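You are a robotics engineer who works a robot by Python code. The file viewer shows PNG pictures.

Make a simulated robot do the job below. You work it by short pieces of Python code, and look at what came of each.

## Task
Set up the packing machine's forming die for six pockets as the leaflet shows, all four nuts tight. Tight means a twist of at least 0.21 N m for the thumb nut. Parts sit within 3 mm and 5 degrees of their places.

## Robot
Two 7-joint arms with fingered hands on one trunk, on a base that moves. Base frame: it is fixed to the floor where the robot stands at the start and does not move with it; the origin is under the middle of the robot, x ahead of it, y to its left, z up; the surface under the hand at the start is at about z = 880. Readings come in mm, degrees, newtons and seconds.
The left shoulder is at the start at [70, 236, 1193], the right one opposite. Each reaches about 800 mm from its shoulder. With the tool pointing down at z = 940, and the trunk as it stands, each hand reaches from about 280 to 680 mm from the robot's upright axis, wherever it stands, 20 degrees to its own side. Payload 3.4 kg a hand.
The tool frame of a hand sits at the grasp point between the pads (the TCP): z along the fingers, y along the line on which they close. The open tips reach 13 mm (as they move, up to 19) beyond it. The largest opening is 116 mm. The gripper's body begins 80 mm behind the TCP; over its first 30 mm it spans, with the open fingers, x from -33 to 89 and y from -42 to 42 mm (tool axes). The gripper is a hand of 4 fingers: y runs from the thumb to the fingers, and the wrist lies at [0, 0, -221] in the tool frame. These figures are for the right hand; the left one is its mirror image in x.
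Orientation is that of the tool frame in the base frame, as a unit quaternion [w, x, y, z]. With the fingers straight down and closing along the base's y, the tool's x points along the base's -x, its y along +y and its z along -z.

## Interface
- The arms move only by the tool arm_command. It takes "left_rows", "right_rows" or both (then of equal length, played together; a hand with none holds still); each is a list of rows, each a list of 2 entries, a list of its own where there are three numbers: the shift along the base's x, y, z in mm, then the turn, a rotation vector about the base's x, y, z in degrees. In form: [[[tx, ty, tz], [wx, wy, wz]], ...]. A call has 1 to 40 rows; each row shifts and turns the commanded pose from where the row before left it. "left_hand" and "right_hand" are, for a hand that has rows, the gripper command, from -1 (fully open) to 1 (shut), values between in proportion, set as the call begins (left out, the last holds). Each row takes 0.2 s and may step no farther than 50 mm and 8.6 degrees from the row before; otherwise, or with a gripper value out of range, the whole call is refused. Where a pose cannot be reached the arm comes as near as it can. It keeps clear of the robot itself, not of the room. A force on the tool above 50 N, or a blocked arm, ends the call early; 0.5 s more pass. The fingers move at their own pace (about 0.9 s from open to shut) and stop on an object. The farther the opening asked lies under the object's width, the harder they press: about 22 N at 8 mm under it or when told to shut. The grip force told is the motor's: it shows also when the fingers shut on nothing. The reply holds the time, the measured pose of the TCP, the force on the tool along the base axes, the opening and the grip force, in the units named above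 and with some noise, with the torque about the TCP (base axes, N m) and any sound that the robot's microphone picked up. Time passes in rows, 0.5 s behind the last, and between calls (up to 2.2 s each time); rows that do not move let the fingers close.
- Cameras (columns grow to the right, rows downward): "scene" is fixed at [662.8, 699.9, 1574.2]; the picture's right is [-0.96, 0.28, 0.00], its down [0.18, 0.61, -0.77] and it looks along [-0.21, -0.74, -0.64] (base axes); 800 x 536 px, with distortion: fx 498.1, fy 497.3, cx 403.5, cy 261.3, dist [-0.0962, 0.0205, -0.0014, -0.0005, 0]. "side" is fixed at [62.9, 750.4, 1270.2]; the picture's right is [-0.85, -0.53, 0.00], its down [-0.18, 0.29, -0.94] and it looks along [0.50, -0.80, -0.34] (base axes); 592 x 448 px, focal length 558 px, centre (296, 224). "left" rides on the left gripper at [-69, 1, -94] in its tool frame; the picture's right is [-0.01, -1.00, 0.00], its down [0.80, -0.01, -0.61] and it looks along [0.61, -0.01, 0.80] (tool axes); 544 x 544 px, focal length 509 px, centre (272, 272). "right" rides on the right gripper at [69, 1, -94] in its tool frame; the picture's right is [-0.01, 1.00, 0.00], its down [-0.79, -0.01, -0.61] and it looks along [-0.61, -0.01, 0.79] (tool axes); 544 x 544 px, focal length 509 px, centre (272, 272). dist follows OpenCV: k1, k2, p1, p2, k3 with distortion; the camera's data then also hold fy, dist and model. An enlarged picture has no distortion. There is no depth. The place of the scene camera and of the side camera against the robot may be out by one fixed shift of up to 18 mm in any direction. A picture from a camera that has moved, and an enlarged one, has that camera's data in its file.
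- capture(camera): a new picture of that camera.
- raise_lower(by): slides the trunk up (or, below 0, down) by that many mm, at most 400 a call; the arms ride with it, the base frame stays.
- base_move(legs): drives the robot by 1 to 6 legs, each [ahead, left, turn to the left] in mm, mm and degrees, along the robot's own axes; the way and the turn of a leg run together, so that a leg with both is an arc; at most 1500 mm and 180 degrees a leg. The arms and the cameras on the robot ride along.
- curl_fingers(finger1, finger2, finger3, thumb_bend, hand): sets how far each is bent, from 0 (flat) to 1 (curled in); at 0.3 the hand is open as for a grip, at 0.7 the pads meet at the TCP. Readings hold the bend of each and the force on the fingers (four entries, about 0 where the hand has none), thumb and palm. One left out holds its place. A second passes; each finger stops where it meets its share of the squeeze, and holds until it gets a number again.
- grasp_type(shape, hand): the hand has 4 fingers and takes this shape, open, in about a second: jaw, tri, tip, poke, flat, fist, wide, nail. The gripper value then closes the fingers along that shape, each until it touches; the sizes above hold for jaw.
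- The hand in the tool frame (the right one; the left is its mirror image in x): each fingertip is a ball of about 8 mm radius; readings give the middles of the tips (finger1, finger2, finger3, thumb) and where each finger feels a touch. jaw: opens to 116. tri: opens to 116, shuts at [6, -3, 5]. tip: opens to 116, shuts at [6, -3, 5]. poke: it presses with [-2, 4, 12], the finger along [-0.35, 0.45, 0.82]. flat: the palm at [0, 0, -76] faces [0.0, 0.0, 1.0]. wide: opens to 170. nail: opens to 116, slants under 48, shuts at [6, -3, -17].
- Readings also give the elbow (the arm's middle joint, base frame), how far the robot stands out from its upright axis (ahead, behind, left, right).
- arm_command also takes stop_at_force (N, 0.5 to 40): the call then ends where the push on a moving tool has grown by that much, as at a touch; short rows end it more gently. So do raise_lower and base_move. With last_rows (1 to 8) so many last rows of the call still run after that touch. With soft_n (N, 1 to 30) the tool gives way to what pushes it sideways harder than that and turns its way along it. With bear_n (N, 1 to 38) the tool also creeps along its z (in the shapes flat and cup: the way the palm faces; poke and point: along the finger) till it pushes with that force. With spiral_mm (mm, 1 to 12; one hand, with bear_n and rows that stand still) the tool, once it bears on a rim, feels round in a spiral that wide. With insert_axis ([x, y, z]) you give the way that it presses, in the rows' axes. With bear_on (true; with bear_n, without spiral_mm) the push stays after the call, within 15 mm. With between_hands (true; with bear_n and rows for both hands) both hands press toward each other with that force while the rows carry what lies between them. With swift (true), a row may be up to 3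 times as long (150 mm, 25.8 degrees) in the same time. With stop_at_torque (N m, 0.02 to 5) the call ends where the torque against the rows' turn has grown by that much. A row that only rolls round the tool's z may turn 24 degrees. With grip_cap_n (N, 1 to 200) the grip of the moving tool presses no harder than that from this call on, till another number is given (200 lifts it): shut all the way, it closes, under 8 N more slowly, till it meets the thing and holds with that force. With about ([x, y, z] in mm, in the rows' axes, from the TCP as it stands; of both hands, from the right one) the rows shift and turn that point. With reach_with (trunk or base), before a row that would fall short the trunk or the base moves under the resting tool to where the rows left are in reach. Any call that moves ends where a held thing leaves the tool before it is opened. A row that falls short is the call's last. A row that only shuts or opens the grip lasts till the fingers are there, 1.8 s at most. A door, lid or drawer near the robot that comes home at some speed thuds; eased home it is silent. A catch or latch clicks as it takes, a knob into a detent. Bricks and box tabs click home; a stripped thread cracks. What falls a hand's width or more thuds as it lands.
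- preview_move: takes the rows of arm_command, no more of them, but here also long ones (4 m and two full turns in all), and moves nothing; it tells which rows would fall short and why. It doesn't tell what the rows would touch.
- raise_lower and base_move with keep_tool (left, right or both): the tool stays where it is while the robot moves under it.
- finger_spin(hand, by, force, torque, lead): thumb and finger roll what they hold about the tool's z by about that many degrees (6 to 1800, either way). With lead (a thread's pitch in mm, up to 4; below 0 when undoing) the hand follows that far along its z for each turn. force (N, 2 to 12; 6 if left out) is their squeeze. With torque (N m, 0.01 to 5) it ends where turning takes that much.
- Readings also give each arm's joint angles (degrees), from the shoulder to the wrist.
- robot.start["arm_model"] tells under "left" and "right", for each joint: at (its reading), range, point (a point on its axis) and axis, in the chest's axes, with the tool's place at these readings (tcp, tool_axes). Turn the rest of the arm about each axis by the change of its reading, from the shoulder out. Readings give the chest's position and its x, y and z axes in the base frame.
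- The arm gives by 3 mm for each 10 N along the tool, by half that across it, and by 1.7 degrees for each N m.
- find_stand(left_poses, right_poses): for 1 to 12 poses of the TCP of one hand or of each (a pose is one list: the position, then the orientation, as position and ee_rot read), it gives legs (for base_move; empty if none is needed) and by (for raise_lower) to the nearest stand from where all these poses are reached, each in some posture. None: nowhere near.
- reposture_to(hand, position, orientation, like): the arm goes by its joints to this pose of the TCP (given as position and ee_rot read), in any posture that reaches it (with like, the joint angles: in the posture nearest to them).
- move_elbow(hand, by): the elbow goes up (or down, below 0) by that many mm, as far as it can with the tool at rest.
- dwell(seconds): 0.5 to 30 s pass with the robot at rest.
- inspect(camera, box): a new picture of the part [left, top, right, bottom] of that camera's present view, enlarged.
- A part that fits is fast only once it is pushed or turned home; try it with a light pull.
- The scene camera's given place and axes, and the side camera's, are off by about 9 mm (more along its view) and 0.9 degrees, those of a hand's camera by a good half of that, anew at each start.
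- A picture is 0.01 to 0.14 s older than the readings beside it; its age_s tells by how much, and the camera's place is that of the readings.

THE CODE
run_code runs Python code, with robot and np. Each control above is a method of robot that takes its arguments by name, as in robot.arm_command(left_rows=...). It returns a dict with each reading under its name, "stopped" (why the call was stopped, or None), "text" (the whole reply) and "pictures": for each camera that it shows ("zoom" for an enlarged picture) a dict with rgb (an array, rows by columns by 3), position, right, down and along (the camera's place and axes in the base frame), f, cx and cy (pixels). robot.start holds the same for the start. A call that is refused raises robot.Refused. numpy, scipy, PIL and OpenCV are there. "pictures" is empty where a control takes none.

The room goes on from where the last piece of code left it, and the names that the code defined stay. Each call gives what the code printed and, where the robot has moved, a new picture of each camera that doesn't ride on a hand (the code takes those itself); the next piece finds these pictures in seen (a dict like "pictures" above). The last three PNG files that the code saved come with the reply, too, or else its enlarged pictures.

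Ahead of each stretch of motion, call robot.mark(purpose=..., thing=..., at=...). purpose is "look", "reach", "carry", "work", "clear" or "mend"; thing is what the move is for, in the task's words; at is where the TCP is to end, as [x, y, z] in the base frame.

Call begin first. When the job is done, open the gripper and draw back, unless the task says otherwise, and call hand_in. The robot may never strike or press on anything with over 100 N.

Request:
begin()

```text
The code runs in /workdir/runs/start0.
clock: 0.0
left_position: [342.6, -66.1, 1223.3]
left_ee_rot: [-0.001, -0.001, 1.0, 0.001]
left_contact_force: [0.4, 0.6, -1.2]
left_wrist_torque: [-0.01, 0.01, -0.04]
left_width: 115.8
left_gripper_force: 0.0
left_shape: jaw
left_bend: [0.3, 0.3, 0.3, 0.3]
left_finger forces: [0.0, 0.1, 0.0, 0.1, 0.1, 0.0]
left_fingertips: [[-19.0, 66.1, 5.0], [18.4, 66.1, 5.0], [18.6, -66.1, 4.8], [-18.3, -66.0, 4.8]]
left_joint angles: [120.7, 2.6, -76.0, 81.6, -60.4, 107.5, -2.5]
left_elbow: [303.5, 220.6, 1337.3]
right_position: [364.4, -430.4, 1168.1]
right_ee_rot: [-0.001, -0.001, 1.0, 0.001]
right_contact_force: [0.1, -0.1, 0.1]
right_wrist_torque: [-0.01, 0.0, 0.0]
right_width: 115.8
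right_gripper_force: 0.1
right_shape: jaw
right_bend: [0.3, 0.3, 0.3, 0.3]
right_finger forces: [0.0, 0.0, 0.1, 0.0, 0.0, 0.1]
right_fingertips: [[18.1, 66.2, 4.9], [-19.1, 65.9, 5.4], [-18.9, -65.9, 4.8], [18.1, -66.1, 4.7]]
right_joint angles: [9.1, 108.3, 14.4, 103.9, 114.4, -107.4, -71.5]
right_elbow: [83.3, -492.8, 1287.6]
trunk travel left (down, up): [-700.0, 240.0]
robot x, y, heading: [-1.4, 1.3, 0.2]
stands out: [438.0, 263.0, 294.0, 564.0]
chest position: [3.1, -1.1, 1193.7]
chest axes: [[1.0, 0.0, -0.0021], [0.0, 1.0, 0.0018], [0.0021, -0.0018, 1.0]]
at 0 s; pictures: scene, side
```

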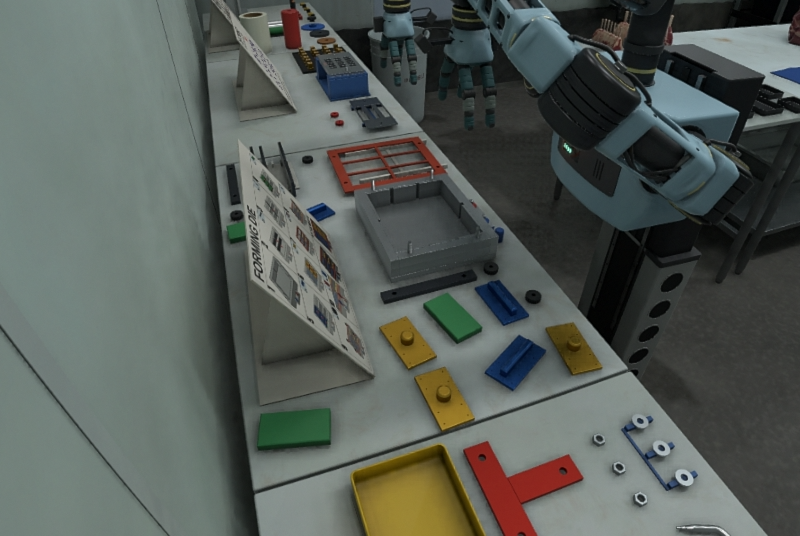

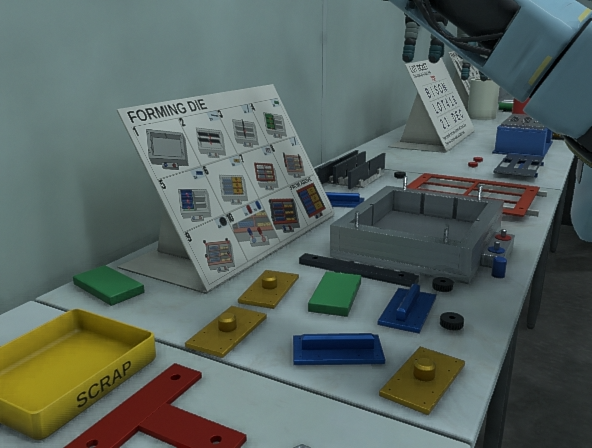

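```python
from PIL import Image
import cv2
print(robot.start.keys())
def save(p,name):
    Image.fromarray(np.asarray(p['rgb']).astype(np.uint8)).save(name)
r=robot.inspect(camera='side',box=[110,75,350,295]); print(r['text']); save(r['pictures']['zoom'],'a.png')
print({k:v for k,v in r['pictures']['zoom'].items() if k!='rgb'}, r['pictures']['zoom']['rgb'].shape)
for c in ['left','right']:
    r=robot.capture(camera=c); save(r['pictures'][c],c+'.png'); print({k:v for k,v in r['pictures'][c].items() if k!='rgb'})
```

```text
dict_keys(['stopped', 'text', 'clock', 'left_position', 'left_ee_rot', 'left_contact_force', 'left_wrist_torque', 'left_width', 'left_gripper_force', 'left_shape', 'left_bend', 'left_finger forces', 'left_fingertips', 'left_joint angles', 'left_elbow', 'right_position', 'right_ee_rot', 'right_contact_force', 'right_wrist_torque', 'right_width', 'right_gripper_force', 'right_shape', 'right_bend', 'right_finger forces', 'right_fingertips', 'right_joint angles', 'right_elbow', 'trunk travel left (down, up)', 'robot x, y, heading', 'stands out', 'chest position', 'chest axes', 'pictures', 'arm_model'])
2.04 times; it has an f, cx and cy of its own
{'position': array([  62.9,  750.4, 1270.2]), 'right': array([-0.8457, -0.5336,  0.    ]), 'down': array([-0.1816,  0.2879, -0.9403]), 'along': array([ 0.5018, -0.7952, -0.3404]), 'f': 1135.5, 'cx': 430.4, 'cy': 303.4, 'age_s': 0.063} (448, 592, 3)
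{'position': array([ 412.4,  -65.4, 1316.2]), 'right': array([ 9.e-03, -1.e+00,  2.e-04]), 'down': array([-0.7936, -0.0071,  0.6082]), 'along': array([-0.6082, -0.0056, -0.7937]), 'f': 509.2, 'cx': 272.0, 'cy': 272.0, 'age_s': 0.028}
{'position': array([ 295.7, -429.9, 1263.3]), 'right': array([0.0075, 1.    , 0.0015]), 'down': array([ 0.7954, -0.0068,  0.606 ]), 'along': array([ 0.606 , -0.0033, -0.7954]), 'f': 509.2, 'cx': 272.0, 'cy': 272.0, 'age_s': 0.043}
at 0 s; pictures: a.png, left.png, right.png
```

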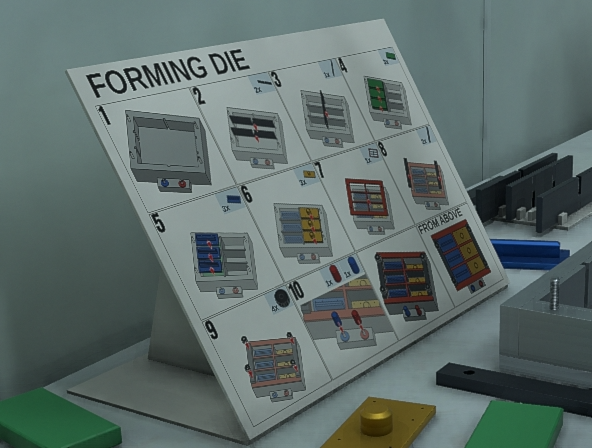

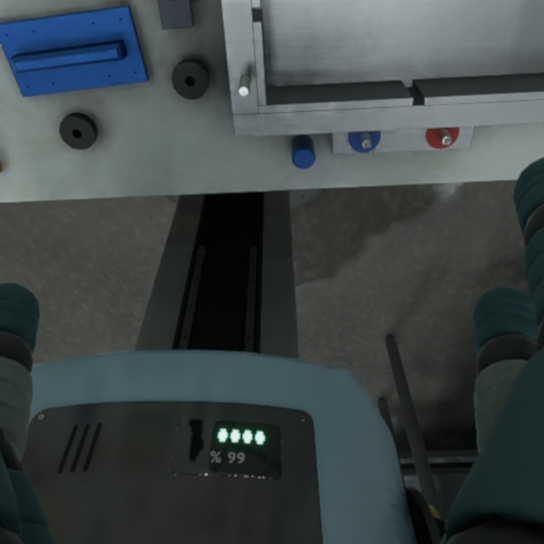

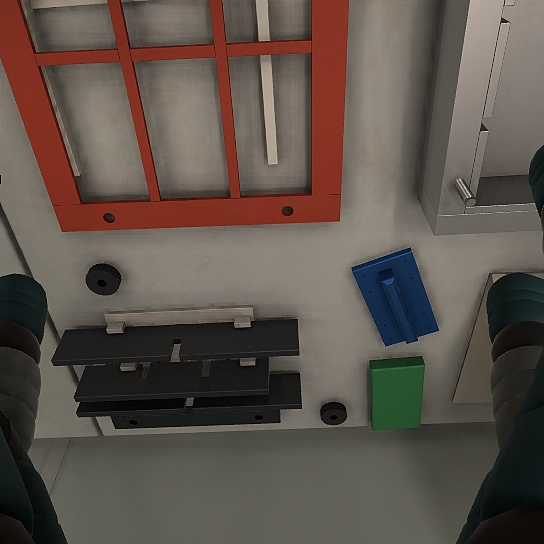

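```python
def zoom(cam,box,name=None):
    r=robot.inspect(camera=cam,box=box); p=r['pictures']['zoom']
    if name: save(p,name)
    return p
zs=[]
for i,b in enumerate([[135,105,233,179],[205,88,303,162],[160,160,258,234]]):
    zs.append(zoom('side',b,f'z{i}.png'))
```

```text
at 0 s; pictures: z0.png, z1.png, z2.png
```

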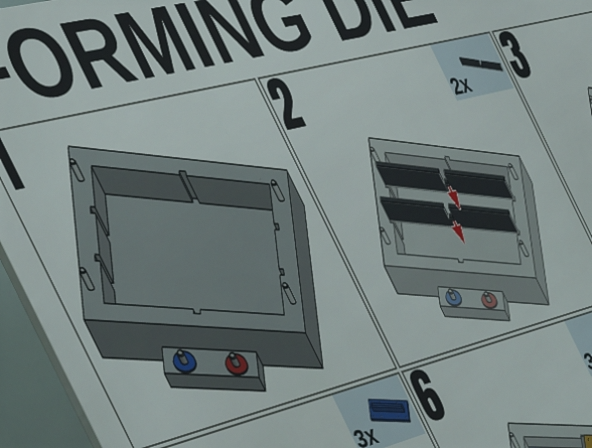

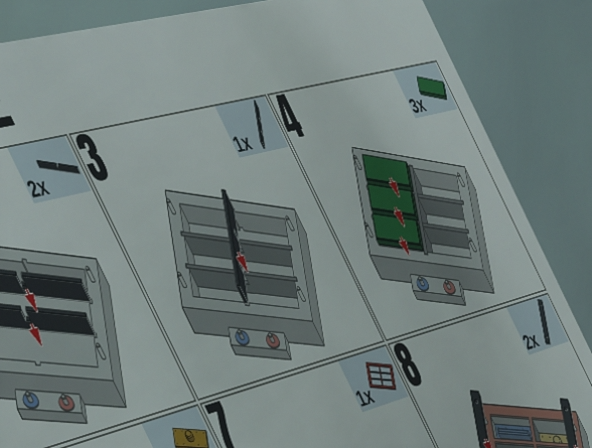

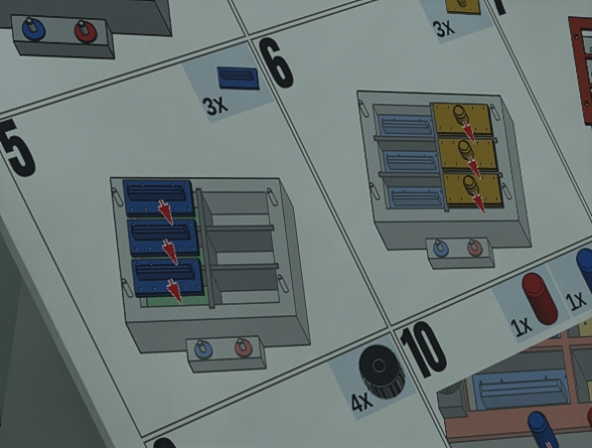

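```python
for i,b in enumerate([[225,140,323,214],[185,200,283,274],[240,170,338,244]]):
    zs.append(zoom('side',b,f'z{i+3}.png'))
```

```text
at 0 s; pictures: z3.png, z4.png, z5.png
```

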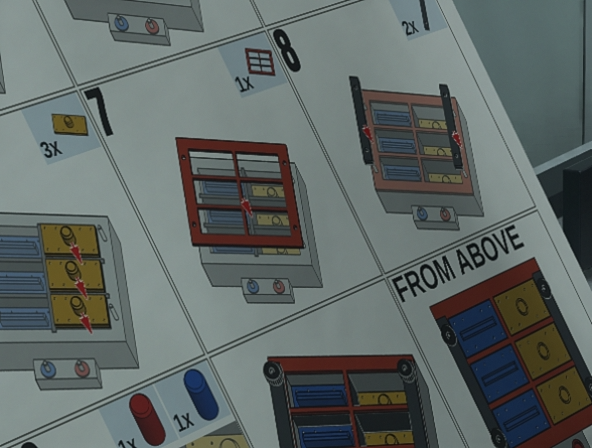

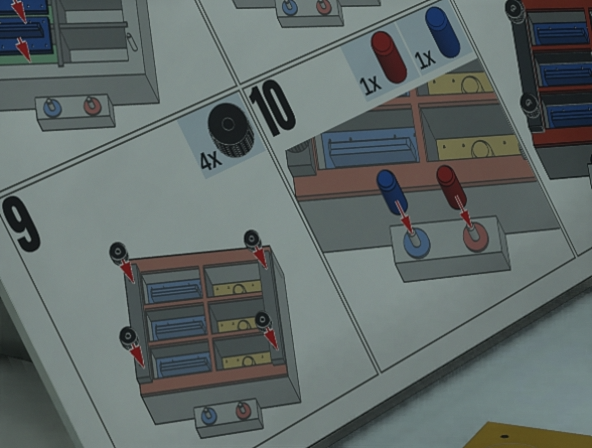

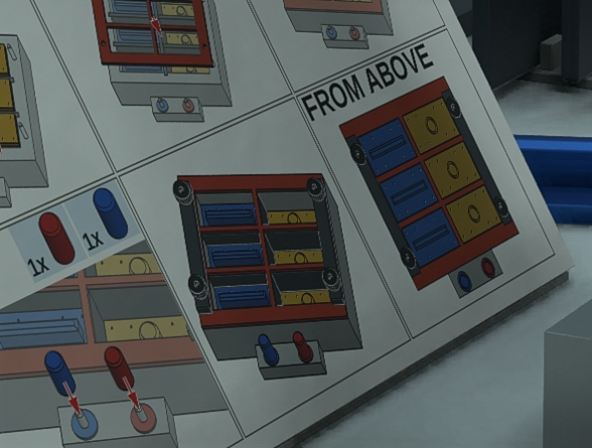

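```python
p1=zoom('scene',[330,130,530,300],'s1.png')
p2=zoom('scene',[200,120,380,260],'s2.png')
p3=zoom('scene',[360,255,620,440],'s3.png')
```

```text
at 0 s; pictures: s1.png, s2.png, s3.png
```

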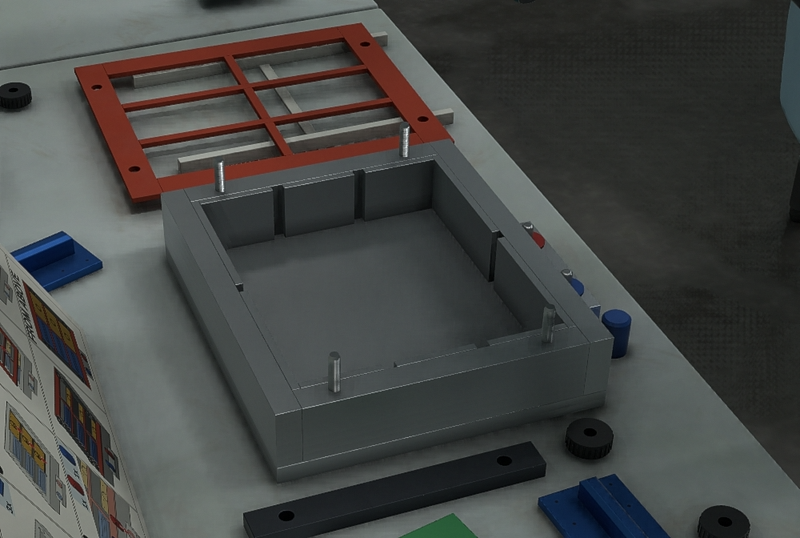

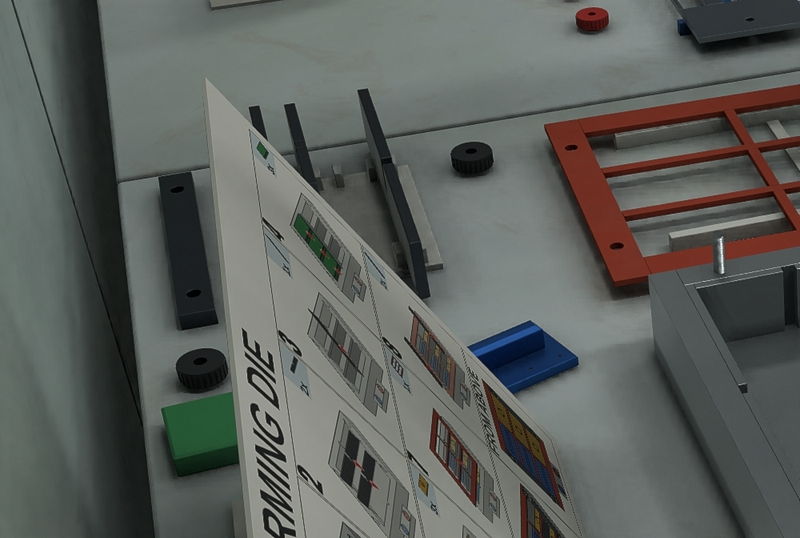

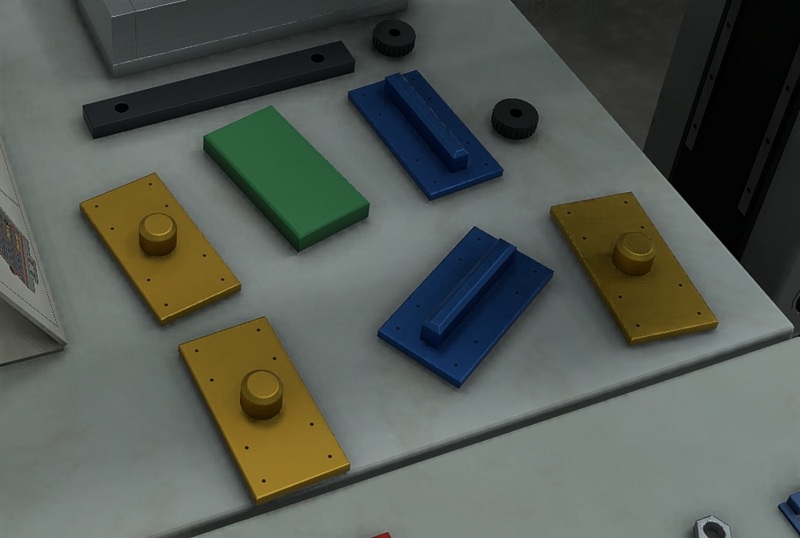

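```python
p4=zoom('side',[320,160,530,310],'s4.png')
p5=zoom('side',[305,135,415,215],'s5.png')
p6=zoom('side',[395,160,555,240],'s6.png')
```

```text
at 0 s; pictures: s4.png, s5.png, s6.png
```

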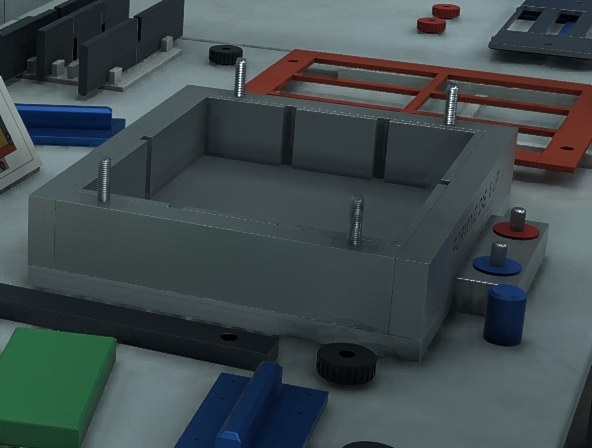

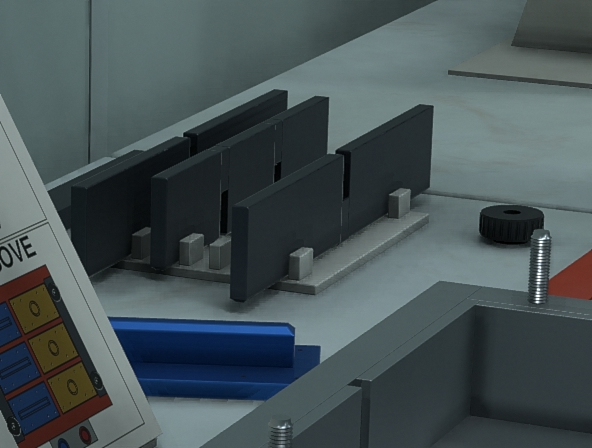

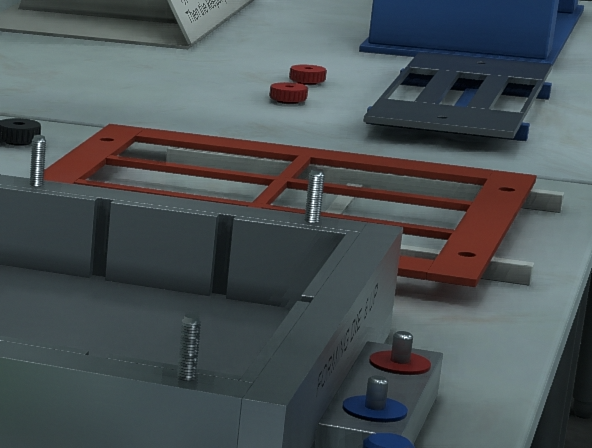

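```python
p7=zoom('right',[40,240,320,450],'s7.png')
p8=zoom('right',[300,220,480,450],'s8.png')
p9=zoom('left',[200,0,544,200],'s9.png')
```

```text
at 0 s; pictures: s7.png, s8.png, s9.png
```

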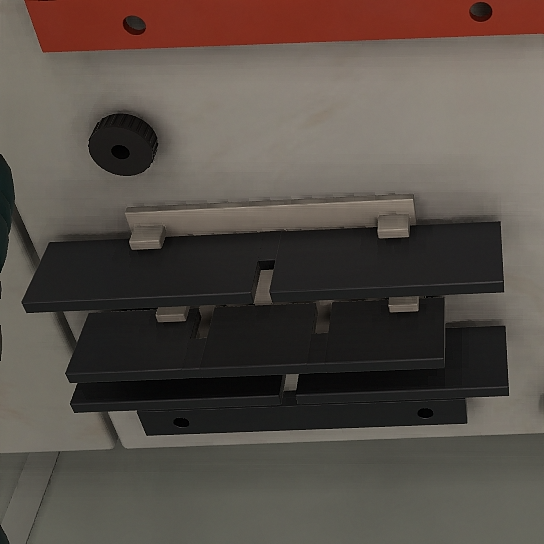

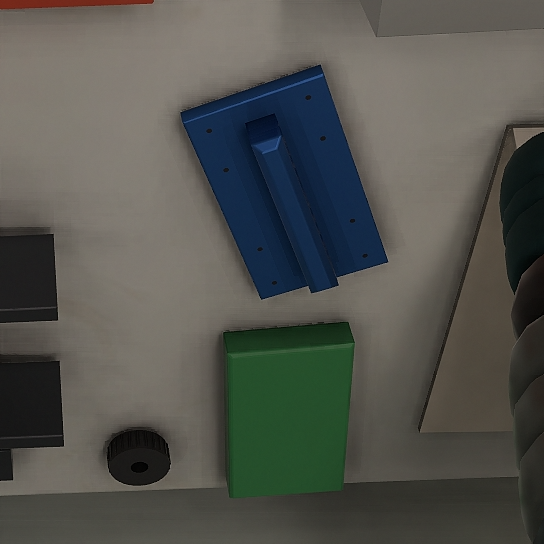

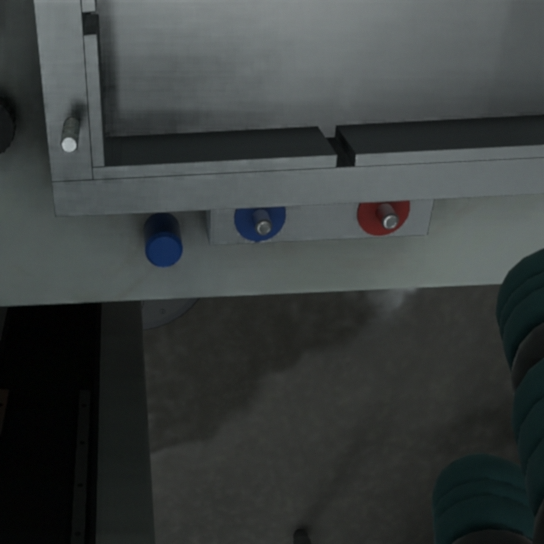

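```python
from scipy.spatial.transform import Rotation as Rot
def ray(p,u,v):
    if 'dist' in p and p.get('dist') is not None:
        K=np.array([[p['f'],0,p['cx']],[0,p.get('fy',p['f']),p['cy']],[0,0,1.]])
        x,y=cv2.undistortPoints(np.array([[[u,v]]],float),K,np.array(p['dist'],float))[0,0]
    else:
        x=(u-p['cx'])/p['f']; y=(v-p['cy'])/p['f']
    d=np.array(p['along'])+x*np.array(p['right'])+y*np.array(p['down'])
    return np.array(p['position'],float),d/np.linalg.norm(d)
def onz(p,u,v,z):
    o,d=ray(p,u,v); return o+d*(z-o[2])/d[2]
def tri(*obs):
    A=np.zeros((3,3));b=np.zeros(3);rs=[]
    for p,u,v in obs:
        o,d=ray(p,u,v);M=np.eye(3)-np.outer(d,d);A+=M;b+=M@o;rs.append((o,M))
    X=np.linalg.solve(A,b)
    return X,[round(float(np.linalg.norm(M@(X-o))),1) for o,M in rs]
def proj(p,X):
    X=np.atleast_2d(np.array(X,float))-np.array(p['position'])
    z=X@np.array(p['along']);x=X@np.array(p['right'])/z;y=X@np.array(p['down'])/z
    if p.get('dist') is not None:
        k1,k2,p1_,p2_,k3=p['dist'];r2=x*x+y*y;s=1+k1*r2+k2*r2*r2+k3*r2**3
        x,y=x*s+2*p1_*x*y+p2_*(r2+2*x*x),y*s+p1_*(r2+2*y*y)+2*p2_*x*y
    return np.stack([p['cx']+p['f']*x,p['cy']+p.get('fy',p['f'])*y],1)
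np.set_printoptions(precision=1,suppress=True,linewidth=150)
S0=robot.start['pictures']
print({k:v for k,v in S0['scene'].items() if k!='rgb'})
L0=robot.capture(camera='left')['pictures']['left'];R0=robot.capture(camera='right')['pictures']['right']
pa=zoom('left',[0,0,260,220],'s1.png')
pb=zoom('scene',[220,330,420,480],'s2.png')
pc=zoom('right',[0,0,544,280],'s3.png')
print(robot.start['arm_model'])
```

```text
{'position': array([ 662.8,  699.9, 1574.2]), 'right': array([-1. ,  0.3,  0. ]), 'down': array([ 0.2,  0.6, -0.8]), 'along': array([-0.2, -0.7, -0.6]), 'f': 498.1, 'cx': 403.5, 'cy': 261.3, 'fy': 497.3, 'dist': array([-0.1,  0. , -0. , -0. ,  0. ]), 'model': 'radial', 'age_s': 0.075}
{'left': {'at': [120.73, 2.61, -76.05, 81.56, -60.44, 107.55, -2.53], 'range': [[-66.0, 170.0], [-23.0, 147.0], [-147.0, 147.0], [2.0, 144.0], [-164.0, 164.0], [-115.0, 115.0], [-172.0, 172.0]], 'point': [[67.6, 171.3, -0.1], [67.6, 238.2, -0.2], [137.9, 242.0, 41.8], [299.7, 223.1, 146.5], [328.3, 136.1, 189.6], [336.8, -60.3, 252.3], [337.0, -60.5, 197.3]], 'axis': [[0.0, -1.0, 0.0018], [-0.5128, 0.0015, 0.8585], [-0.8576, -0.0465, -0.5121], [0.5071, -0.2423, -0.8271], [-0.0411, 0.9518, -0.304], [0.999, 0.0441, 0.003], [-0.0031, 0.0025, 1.0]], 'slides': [False, False, False, False, False, False, False], 'tcp': [337.5, -60.9, 30.9], 'tool_axes': [[-1.0, 0.0, -0.0031], [0.0, 1.0, -0.0025], [0.0031, -0.0025, -1.0]]}, 'right': {'at': [9.07, 108.33, 14.41, 103.91, 114.36, -107.41, -71.49], 'range': [[-66.0, 170.0], [-23.0, 147.0], [-147.0, 147.0], [2.0, 144.0], [-164.0, 164.0], [-115.0, 115.0], [-172.0, 172.0]], 'point': [[67.5, -167.1, 0.5], [67.5, -234.0, 0.6], [63.4, -311.8, 26.3], [80.1, -491.2, 97.1], [172.8, -487.4, 137.8], [359.3, -424.6, 199.9], [359.5, -424.7, 144.9]], 'axis':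 [[0.0, -1.0, 0.0018], [-0.9872, -0.0003, -0.1596], [-0.0502, -0.9487, 0.3122], [-0.3925, 0.3062, 0.8673], [0.9035, 0.3047, 0.3013], [0.3185, -0.9479, 0.0032], [0.0032, -0.0024, -1.0]], 'slides': [False, False, False, False, False, False, False], 'tcp': [360.0, -425.1, -21.5], 'tool_axes': [[-1.0, -0.0011, -0.0032], [-0.0011, 1.0, -0.0024], [0.0032, -0.0024, -1.0]]}}
at 0 s; pictures: s1.png, s2.png, s3.png
```

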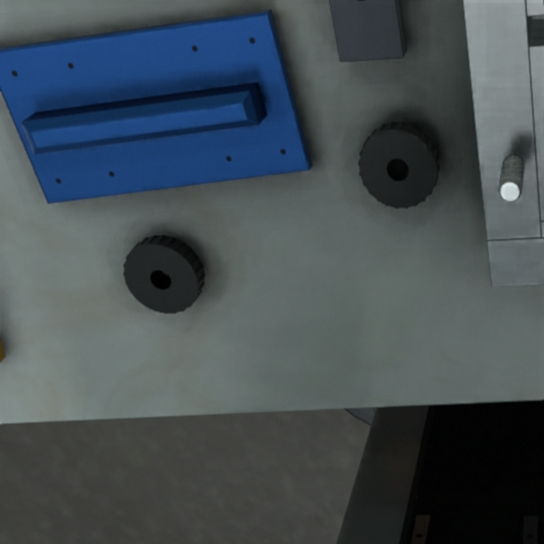

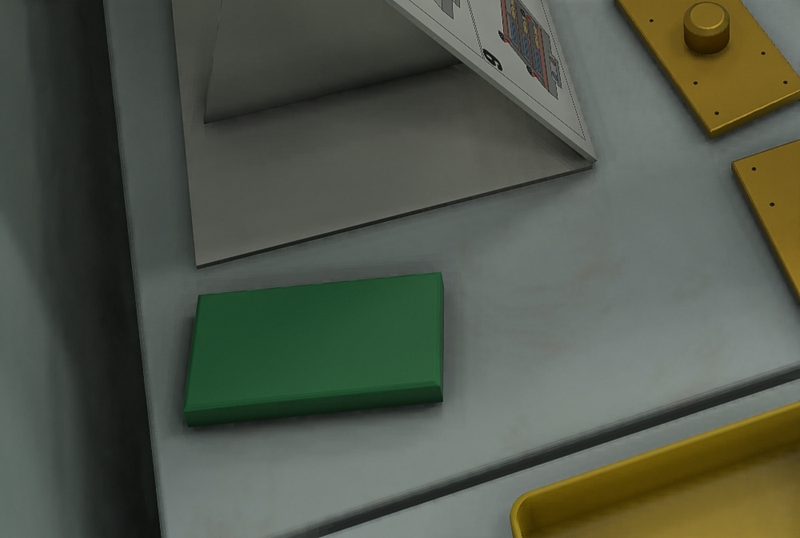

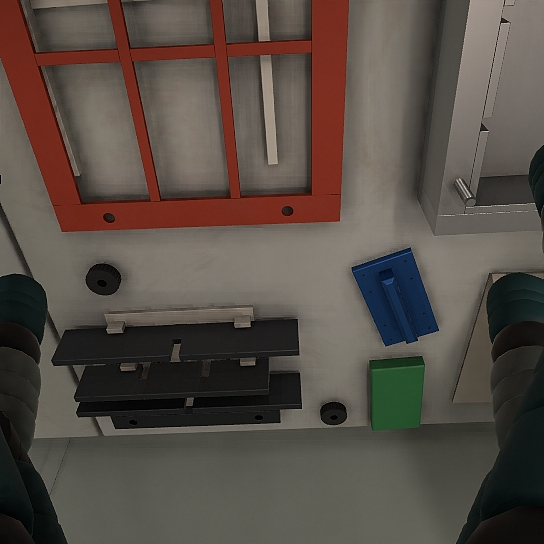

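```python
def ortho(p,z,xr,yr,s=1.0):
    xs=np.arange(xr[1],xr[0],-1/s); ys=np.arange(yr[1],yr[0],-1/s)
    X,Y=np.meshgrid(xs,ys,indexing='ij')
    P=np.stack([X.ravel(),Y.ravel(),np.full(X.size,z)],1)
    uv=proj(p,P).astype(np.float32)
    zz=(P-np.array(p['position']))@np.array(p['along']); uv[zz<1]=-1
    im=cv2.remap(np.asarray(p['rgb']).astype(np.uint8),uv[:,0].reshape(X.shape),uv[:,1].reshape(X.shape),cv2.INTER_CUBIC)
    return im
def grid(im,xr,yr,s,step=50):
    im=im.copy()
    for x in range(int(np.ceil(xr[0]/step)*step),int(xr[1])+1,step):
        r=int(round((xr[1]-x)*s)); cv2.line(im,(0,r),(8,r),(255,255,0),1); cv2.putText(im,str(x),(10,r+4),0,0.4,(255,255,0),1)
        for y in range(int(np.ceil(yr[0]/step)*step),int(yr[1])+1,step):
            c=int(round((yr[1]-y)*s)); cv2.circle(im,(c,r),1,(255,255,0),-1)
    for y in range(int(np.ceil(yr[0]/step)*step),int(yr[1])+1,step):
        c=int(round((yr[1]-y)*s)); cv2.putText(im,str(y),(c-12,12),0,0.4,(255,255,0),1)
    return im
xr=(200,850);yr=(-750,400)
for n,p in [('scene',S0['scene']),('side',S0['side'])]:
    Image.fromarray(grid(ortho(p,880,xr,yr),xr,yr,1)).save(f'o_{n}.png')
a=ortho(L0,880,xr,yr);b=ortho(R0,880,xr,yr)
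Image.fromarray(grid(np.maximum(a,b),xr,yr,1)).save('o_h.png')
```

```text
at 0 s; pictures: o_scene.png, o_side.png, o_h.png
```

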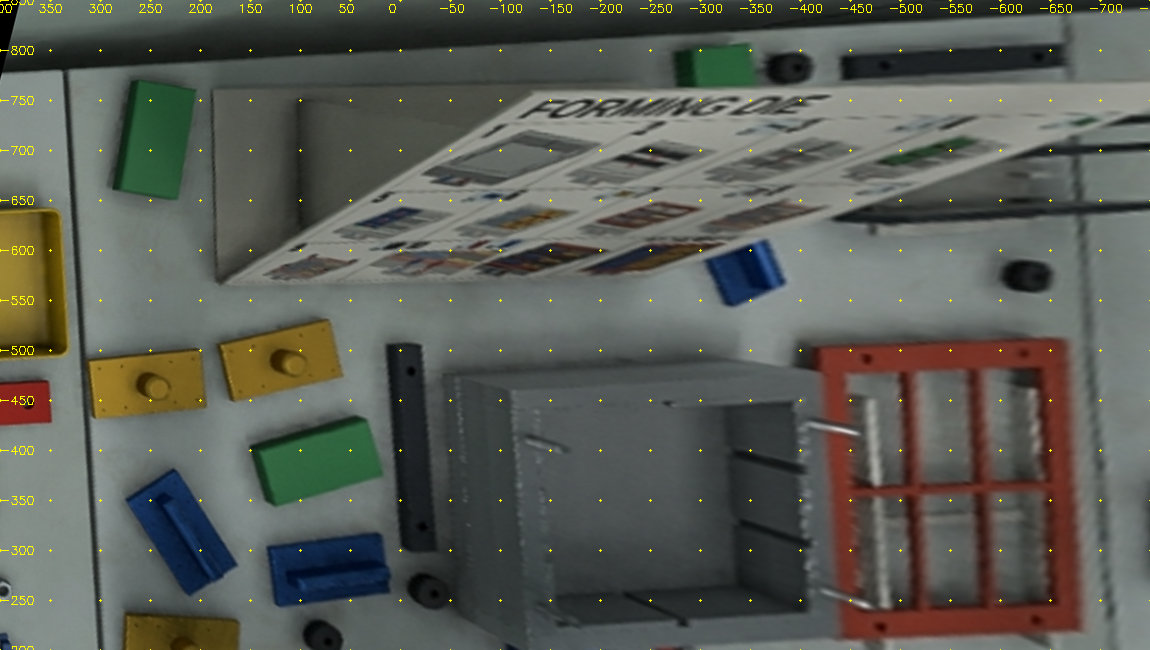

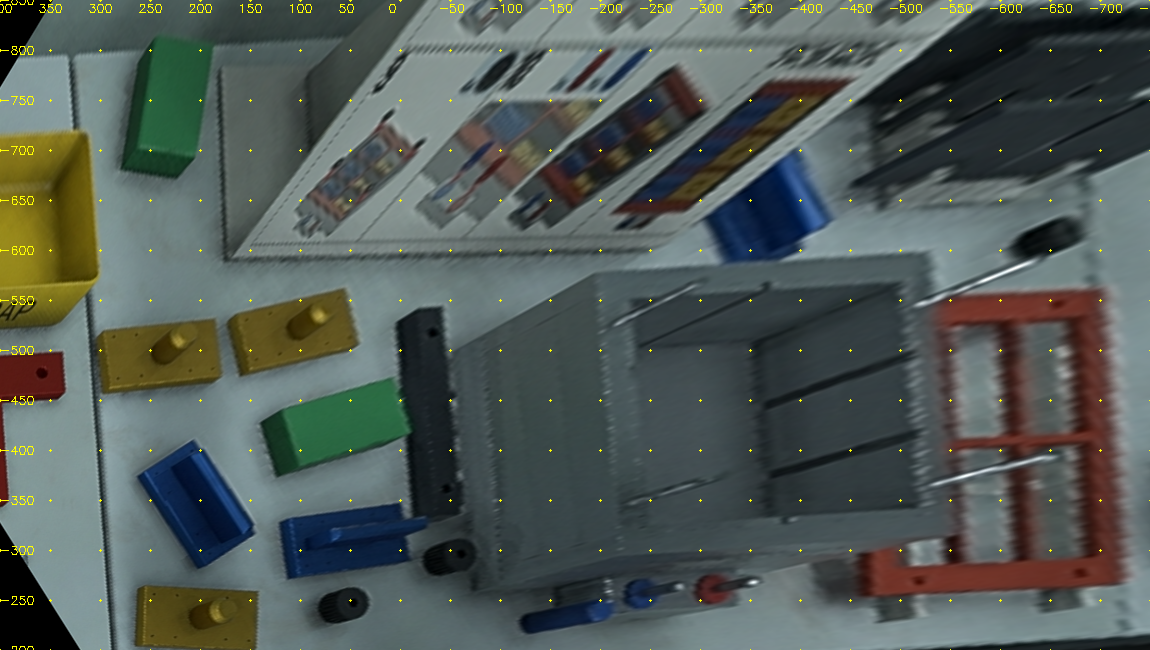

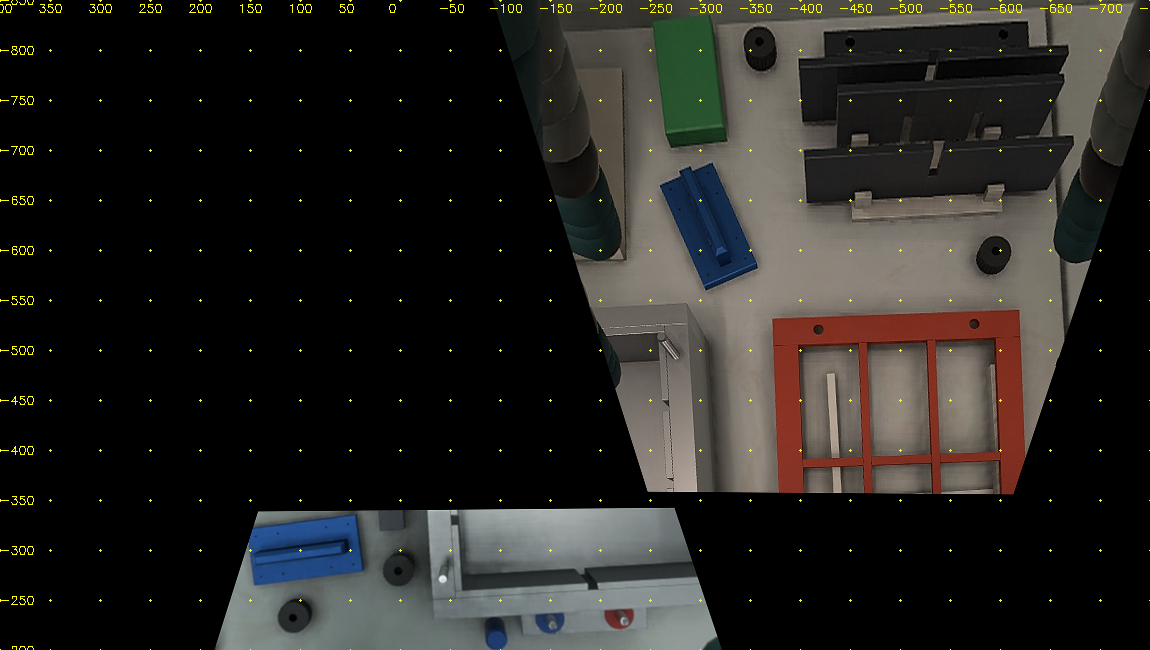

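```python
from scipy.optimize import least_squares
st=robot.start
def Rq(q): return Rot.from_quat([q[1],q[2],q[3],q[0]]).as_matrix()
for h in ['left','right']:
    R=Rq(st[h+'_ee_rot']);P=np.array(st[h+'_position'])
    tips=P+np.array(st[h+'_fingertips'])@R.T
    print(h,tips,proj(S0['scene'],tips),proj(S0['side'],tips),proj(L0 if h=='left' else R0,tips),sep='\n')
f1=zoom('scene',[375,40,508,135],'s1.png')
f2=zoom('side',[380,0,480,75],'s2.png')
f3=zoom('right',[400,100,544,244],'s3.png')
```

```text
left
[[ 361.5    0.  1218.4]
 [ 324.1   -0.  1218.5]
 [ 324.1 -132.2 1218.4]
 [ 361.  -132.1 1218.3]]
[[462.4 132.9]
 [483.5 130.2]
 [455.1 100.7]
 [436.3 102.8]]
[[403.9  62.3]
 [430.3  63.3]
 [459.9  58.2]
 [436.4  57.5]]
[[-38.1 180.2]
 [ 14.6 311.7]
 [527.3 314.7]
 [580.3 186.9]]
right
[[ 346.2 -364.2 1163.4]
 [ 383.4 -364.5 1162.8]
 [ 383.4 -496.3 1163.1]
 [ 346.4 -496.5 1163.3]]
[[408.1  87.2]
 [392.2  89.1]
 [378.3  70.3]
 [392.8  68.8]]
[[482.   81.6]
 [462.6  80.9]
 [480.9  75.6]
 [498.8  76.3]]
[[577.5 175.3]
 [524.8 304.1]
 [ 20.  308.4]
 [-34.  180.8]]
at 0 s; pictures: s1.png, s2.png, s3.png
```

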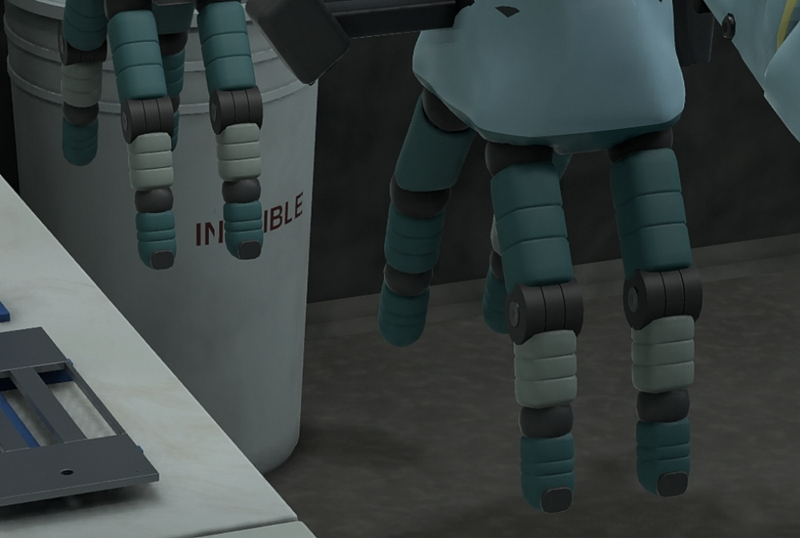

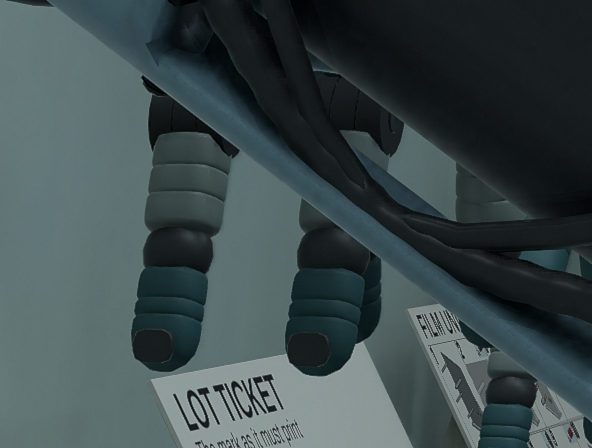

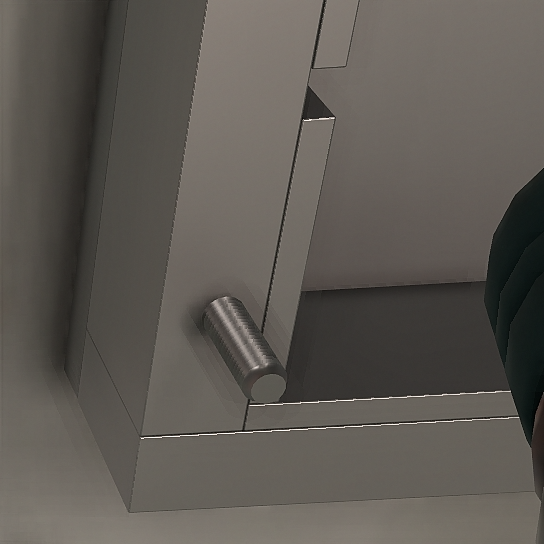

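```python
def corr(p,c):
    # c: 3 shift + 3 rot (deg), in the camera's own axes
    A=np.stack([p['right'],p['down'],p['along']],1).astype(float)
    U,_,Vt=np.linalg.svd(A);A=U@Vt
    q=dict(p);q['position']=np.array(p['position'],float)+A@np.array(c[:3])
    B=A@Rot.from_rotvec(np.radians(c[3:6])).as_matrix()
    q['right'],q['down'],q['along']=B[:,0],B[:,1],B[:,2]
    return q
OBS=[] # (cam,pic,name,u,v,sigma_px)
def add(cam,p,d,s=2.0):
    for k,(u,v) in d.items(): OBS.append((cam,p,k,u,v,s))
add('scene',p1,dict(sBR=(220,163),sFR=(405,126),sBL=(335,354),sFL=(550,306),nA=(590,432),nB=(724,517),b1b=(286,516),b1f=(504,461),fh_bf=(97,87),fh_bn=(134,169),fh_ff=(365,44),fh_fn=(423,119),nC=(14,90),capB=(617,317),nipR=(529,226),nipB=(568,273),dBL=(274,414),dFL=(613,337),dBR=(161,193),dFR=(452,141)))
add('scene',p2,dict(nC=(472,152),nD=(202,361),b2r=(177,189),b2l=(194,293),fh_bf=(571,147),fh_bn=(616,246)))
add('side',p4,dict(sBR=(241,60),sFR=(453,88),sBL=(105,159),sFL=(357,198),nA=(347,353),nC=(227,47),b1f=(229,338),capB=(506,291),nipR=(518,210),nipB=(499,245),dBL=(29,196),dFL=(429,262),dBR=(189,85),dFR=(518,127),fh_bf=(293,61),fh_fn=(567,148)))
add('side',p6,dict(fh_bf=(106,139),fh_ff=(506,189),fh_fn=(467,254)))
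add('left',p9,dict(sFL=(69,144),nipB=(263,228),nipR=(390,222),capB=(164,250),dFL=(56,215)),1.5)
add('left',pa,dict(nA=(397,169),nB=(160,279),sFL=(510,191),dFL=(491,286)),1.5)
add('right',f3,dict(sBR=(268,388),dBR=(130,512)),2)
add('right',p7,dict(fh_bf=(134,25),fh_bn=(481,12),nC=(120,152),b2r=(181,423),b2l=(425,413)),1.5)
add('right',p8,dict(nD=(139,467)),1.5)
FIX={}
for h in ['left','right']:
    R=Rq(st[h+'_ee_rot']);P=np.array(st[h+'_position'])
    for i,t in enumerate(P+np.array(st[h+'_fingertips'])@R.T): FIX[f'{h}{i}']=t
add('scene',f1,dict(left0=(547,490),left1=(663,473),left3=(403,324),right1=(156,252),right0=(243,242),right2=(79,150)),5)
add('side',f2,dict(left0=(163,340),left1=(320,344)),6)
cams=['scene','side','left','right']
def BA(OBS,verbose=True):
    names=sorted({o[2] for o in OBS if o[2] not in FIX})
    X0={}
    for n in names:
        ob=[(o[1],o[3],o[4]) for o in OBS if o[2]==n]
        if len({tuple(np.round(o[0]['position'])) for o in ob})>1: X0[n]=tri(*ob)[0]
    names=[n for n in names if n in X0]
    use=[o for o in OBS if o[2] in X0 or o[2] in FIX]
    sig={'scene':[10,10,14,.7,.7,.7],'side':[10,10,14,.7,.7,.7],'left':[3,3,4,.35,.35,.35],'right':[3,3,4,.35,.35,.35]}
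    def res(x,det=False):
        C={c:x[6*i:6*i+6] for i,c in enumerate(cams)}
        X=dict(FIX);X.update({n:x[24+3*i:27+3*i] for i,n in enumerate(names)})
        r=[];cache={}
        for cam,p,n,u,v,s in use:
            if id(p) not in cache: cache[id(p)]=corr(p,C[cam])
            r+=list((proj(cache[id(p)],X[n])[0]-[u,v])/s)
        if det: return C,X,np.array(r).reshape(-1,2)
        for c in cams: r+=list(C[c]/sig[c])
        return np.array(r)
    x0=np.concatenate([np.zeros(24)]+[X0[n] for n in names])
    sol=least_squares(res,x0,loss='soft_l1')
    C,X,r=res(sol.x,True)
    if verbose:
        for c in cams: print(c,np.round(C[c],2).tolist())
        print('rms',np.sqrt((r**2).mean()))
        for o,e in zip(use,r):
            if np.abs(e).max()>2: print('out',o[0],o[2],e)
    return C,X
C,X=BA(OBS)
for n in X: print(n,X[n])
```

```text
scene [-5.51, 5.59, 2.93, -0.26, -0.37, 0.1]
side [-8.58, 4.83, -0.61, -0.09, 0.16, 0.34]
left [1.42, -0.14, -0.69, -0.05, 0.12, -0.13]
right [0.42, -0.21, -0.2, 0.01, 0.06, -0.16]
rms 0.2609829331173702
left0 [ 361.5    0.  1218.4]
left1 [ 324.1   -0.  1218.5]
left2 [ 324.1 -132.2 1218.4]
left3 [ 361.  -132.1 1218.3]
right0 [ 346.2 -364.2 1163.4]
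right1 [ 383.4 -364.5 1162.8]
right2 [ 383.4 -496.3 1163.1]
right3 [ 346.4 -496.5 1163.3]
b1f [348.2   5.2 894.3]
b2l [ 794.8 -447.2  890.4]
b2r [ 804.1 -596.7  890.2]
capB [225.7 -96.3 912.7]
dBL [492.8 -29.2 939.6]
dBR [ 508.6 -306.8  938.5]
dFL [256.9 -40.4 942.9]
dFR [ 272.2 -314.6  941.5]
fh_bf [ 517.9 -567.3  895.4]
fh_bn [ 511.8 -417.4  896.1]
fh_ff [ 263.1 -576.   896.9]
fh_fn [ 256.8 -426.3  897.8]
nA [284.8  -2.4 898. ]
nB [239.9  97.9 899.6]
nC [ 589.8 -588.9  892.7]
nD [ 791.3 -359.4  893. ]
nipB [ 242.1 -146.7  919.8]
nipR [ 246.2 -212.1  920. ]
sBL [449.2 -42.4 967.4]
sBR [ 465.2 -297.3  964.9]
sFL [300.2 -49.3 969.3]
sFR [ 315.4 -305.8  965.3]
at 0 s; pictures: none, as the robot has not moved
```

```python
LEVEL=[['nA','nB','nC','nD'],['sBL','sBR','sFL','sFR'],['dBL','dBR','dFL','dFR'],['fh_bf','fh_bn','fh_ff','fh_fn'],['b1f','b2l','b2r'],['nipB','nipR']]
def BA(OBS,verbose=True,extra=None):
    names=sorted({o[2] for o in OBS if o[2] not in FIX})
    X0={}
    for n in names:
        ob=[(o[1],o[3],o[4]) for o in OBS if o[2]==n]
        if len({tuple(np.round(o[0]['position'])) for o in ob})>1: X0[n]=tri(*ob)[0]
    names=[n for n in names if n in X0]
    use=[o for o in OBS if o[2] in X0 or o[2] in FIX]
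    sig={'scene':[10,10,14,.7,.7,.7],'side':[10,10,14,.7,.7,.7],'left':[3,3,4,.35,.35,.35],'right':[3,3,4,.35,.35,.35]}
    def res(x,det=False):
        C={c:x[6*i:6*i+6] for i,c in enumerate(cams)}
        X=dict(FIX);X.update({n:x[24+3*i:27+3*i] for i,n in enumerate(names)})
        r=[];cache={}
        for cam,p,n,u,v,s in use:
            if id(p) not in cache: cache[id(p)]=corr(p,C[cam])
            r+=list((proj(cache[id(p)],X[n])[0]-[u,v])/s)
        if det: return C,X,np.array(r).reshape(-1,2)
        for c in cams: r+=list(C[c]/sig[c])
        for g in LEVEL:
            z=np.array([X[n][2] for n in g if n in X]); r+=list((z-z.mean())/0.2)
        if extra: r+=list(extra(X))
        return np.array(r)
    x0=np.concatenate([np.zeros(24)]+[X0[n] for n in names])
    sol=least_squares(res,x0,loss='soft_l1')
    C,X,r=res(sol.x,True)
    if verbose:
        for c in cams: print(c,np.round(C[c],2).tolist())
        print('rms',np.sqrt((r**2).mean()))
        for o,e in zip(use,r):
            if np.abs(e).max()>2: print('out',o[0],o[2],e)
    return C,X
def ex(X):
    d=lambda a,b:np.linalg.norm(X[a]-X[b])
    return np.array([d('sBL','sBR')-d('sFL','sFR'),d('sBL','sFL')-d('sBR','sFR'),d('sBL','sFR')-d('sBR','sFL'),d('sBL','sBR')-d('fh_bf','fh_ff'),d('sBL','sFL')-d('fh_bf','fh_bn'),d('b2l','b2r')-d('sBL','sFL')])/0.3
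C,X=BA(OBS,extra=ex)
for n in X: print(n,X[n])
d=lambda a,b:np.linalg.norm(X[a]-X[b])
print(d('sBL','sBR'),d('sBL','sFL'),d('dBL','dBR'),d('dBL','dFL'))
SC=corr(S0['scene'],C['scene']);SD=corr(S0['side'],C['side'])
xr=(150,880);yr=(-750,400)
Image.fromarray(grid(ortho(SC,885,xr,yr),xr,yr,1)).save('o1.png')
a=ortho(corr(L0,C['left']),885,xr,yr);b=ortho(corr(R0,C['right']),885,xr,yr)
Image.fromarray(grid(np.maximum(a,b),xr,yr,1)).save('o2.png')
zoom('scene',[540,120,800,400],'o3.png');
```

```text
scene [-5.2, 7.2, 3.33, -0.16, -0.46, 0.3]
side [-8.37, 9.89, -3.23, 0.25, 0.06, 0.46]
left [2.51, -1.26, 0.17, 0.02, 0.18, -0.03]
right [1.57, 0.88, -1.4, -0.15, 0.1, -0.21]
rms 0.3274612587803338
left0 [ 361.5    0.  1218.4]
left1 [ 324.1   -0.  1218.5]
left2 [ 324.1 -132.2 1218.4]
left3 [ 361.  -132.1 1218.3]
right0 [ 346.2 -364.2 1163.4]
right1 [ 383.4 -364.5 1162.8]
right2 [ 383.4 -496.3 1163.1]
right3 [ 346.4 -496.5 1163.3]
b1f [349.3   5.  893.9]
b2l [ 795.2 -445.4  893.9]
b2r [ 804.4 -594.8  893.9]
capB [226.5 -97.9 911.2]
dBL [493.9 -28.4 940.8]
dBR [ 509.4 -305.4  940.8]
dFL [257.6 -42.1 940.9]
dFR [ 272.8 -316.1  940.9]
fh_bf [ 518.7 -565.5  898.5]
fh_bn [ 512.9 -416.   898.5]
fh_ff [ 264.1 -575.4  898.5]
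fh_fn [ 257.6 -426.5  898.5]
nA [285.7  -4.1 896.4]
nB [240.3  96.6 896.4]
nC [ 590.3 -586.9  896.4]
nD [ 791.8 -357.7  896.4]
nipB [ 243.  -148.2  918.9]
nipR [ 246.9 -213.8  918.9]
sBL [450.3 -41.8 967.4]
sBR [ 465.7 -296.1  967.4]
sFL [300.9 -50.9 967.4]
sFR [ 316.3 -305.2  967.4]
254.70934960951948 149.67689259998505 277.4896702985733 236.72586783189152
at 0 s; pictures: o1.png, o2.png, o3.png
```

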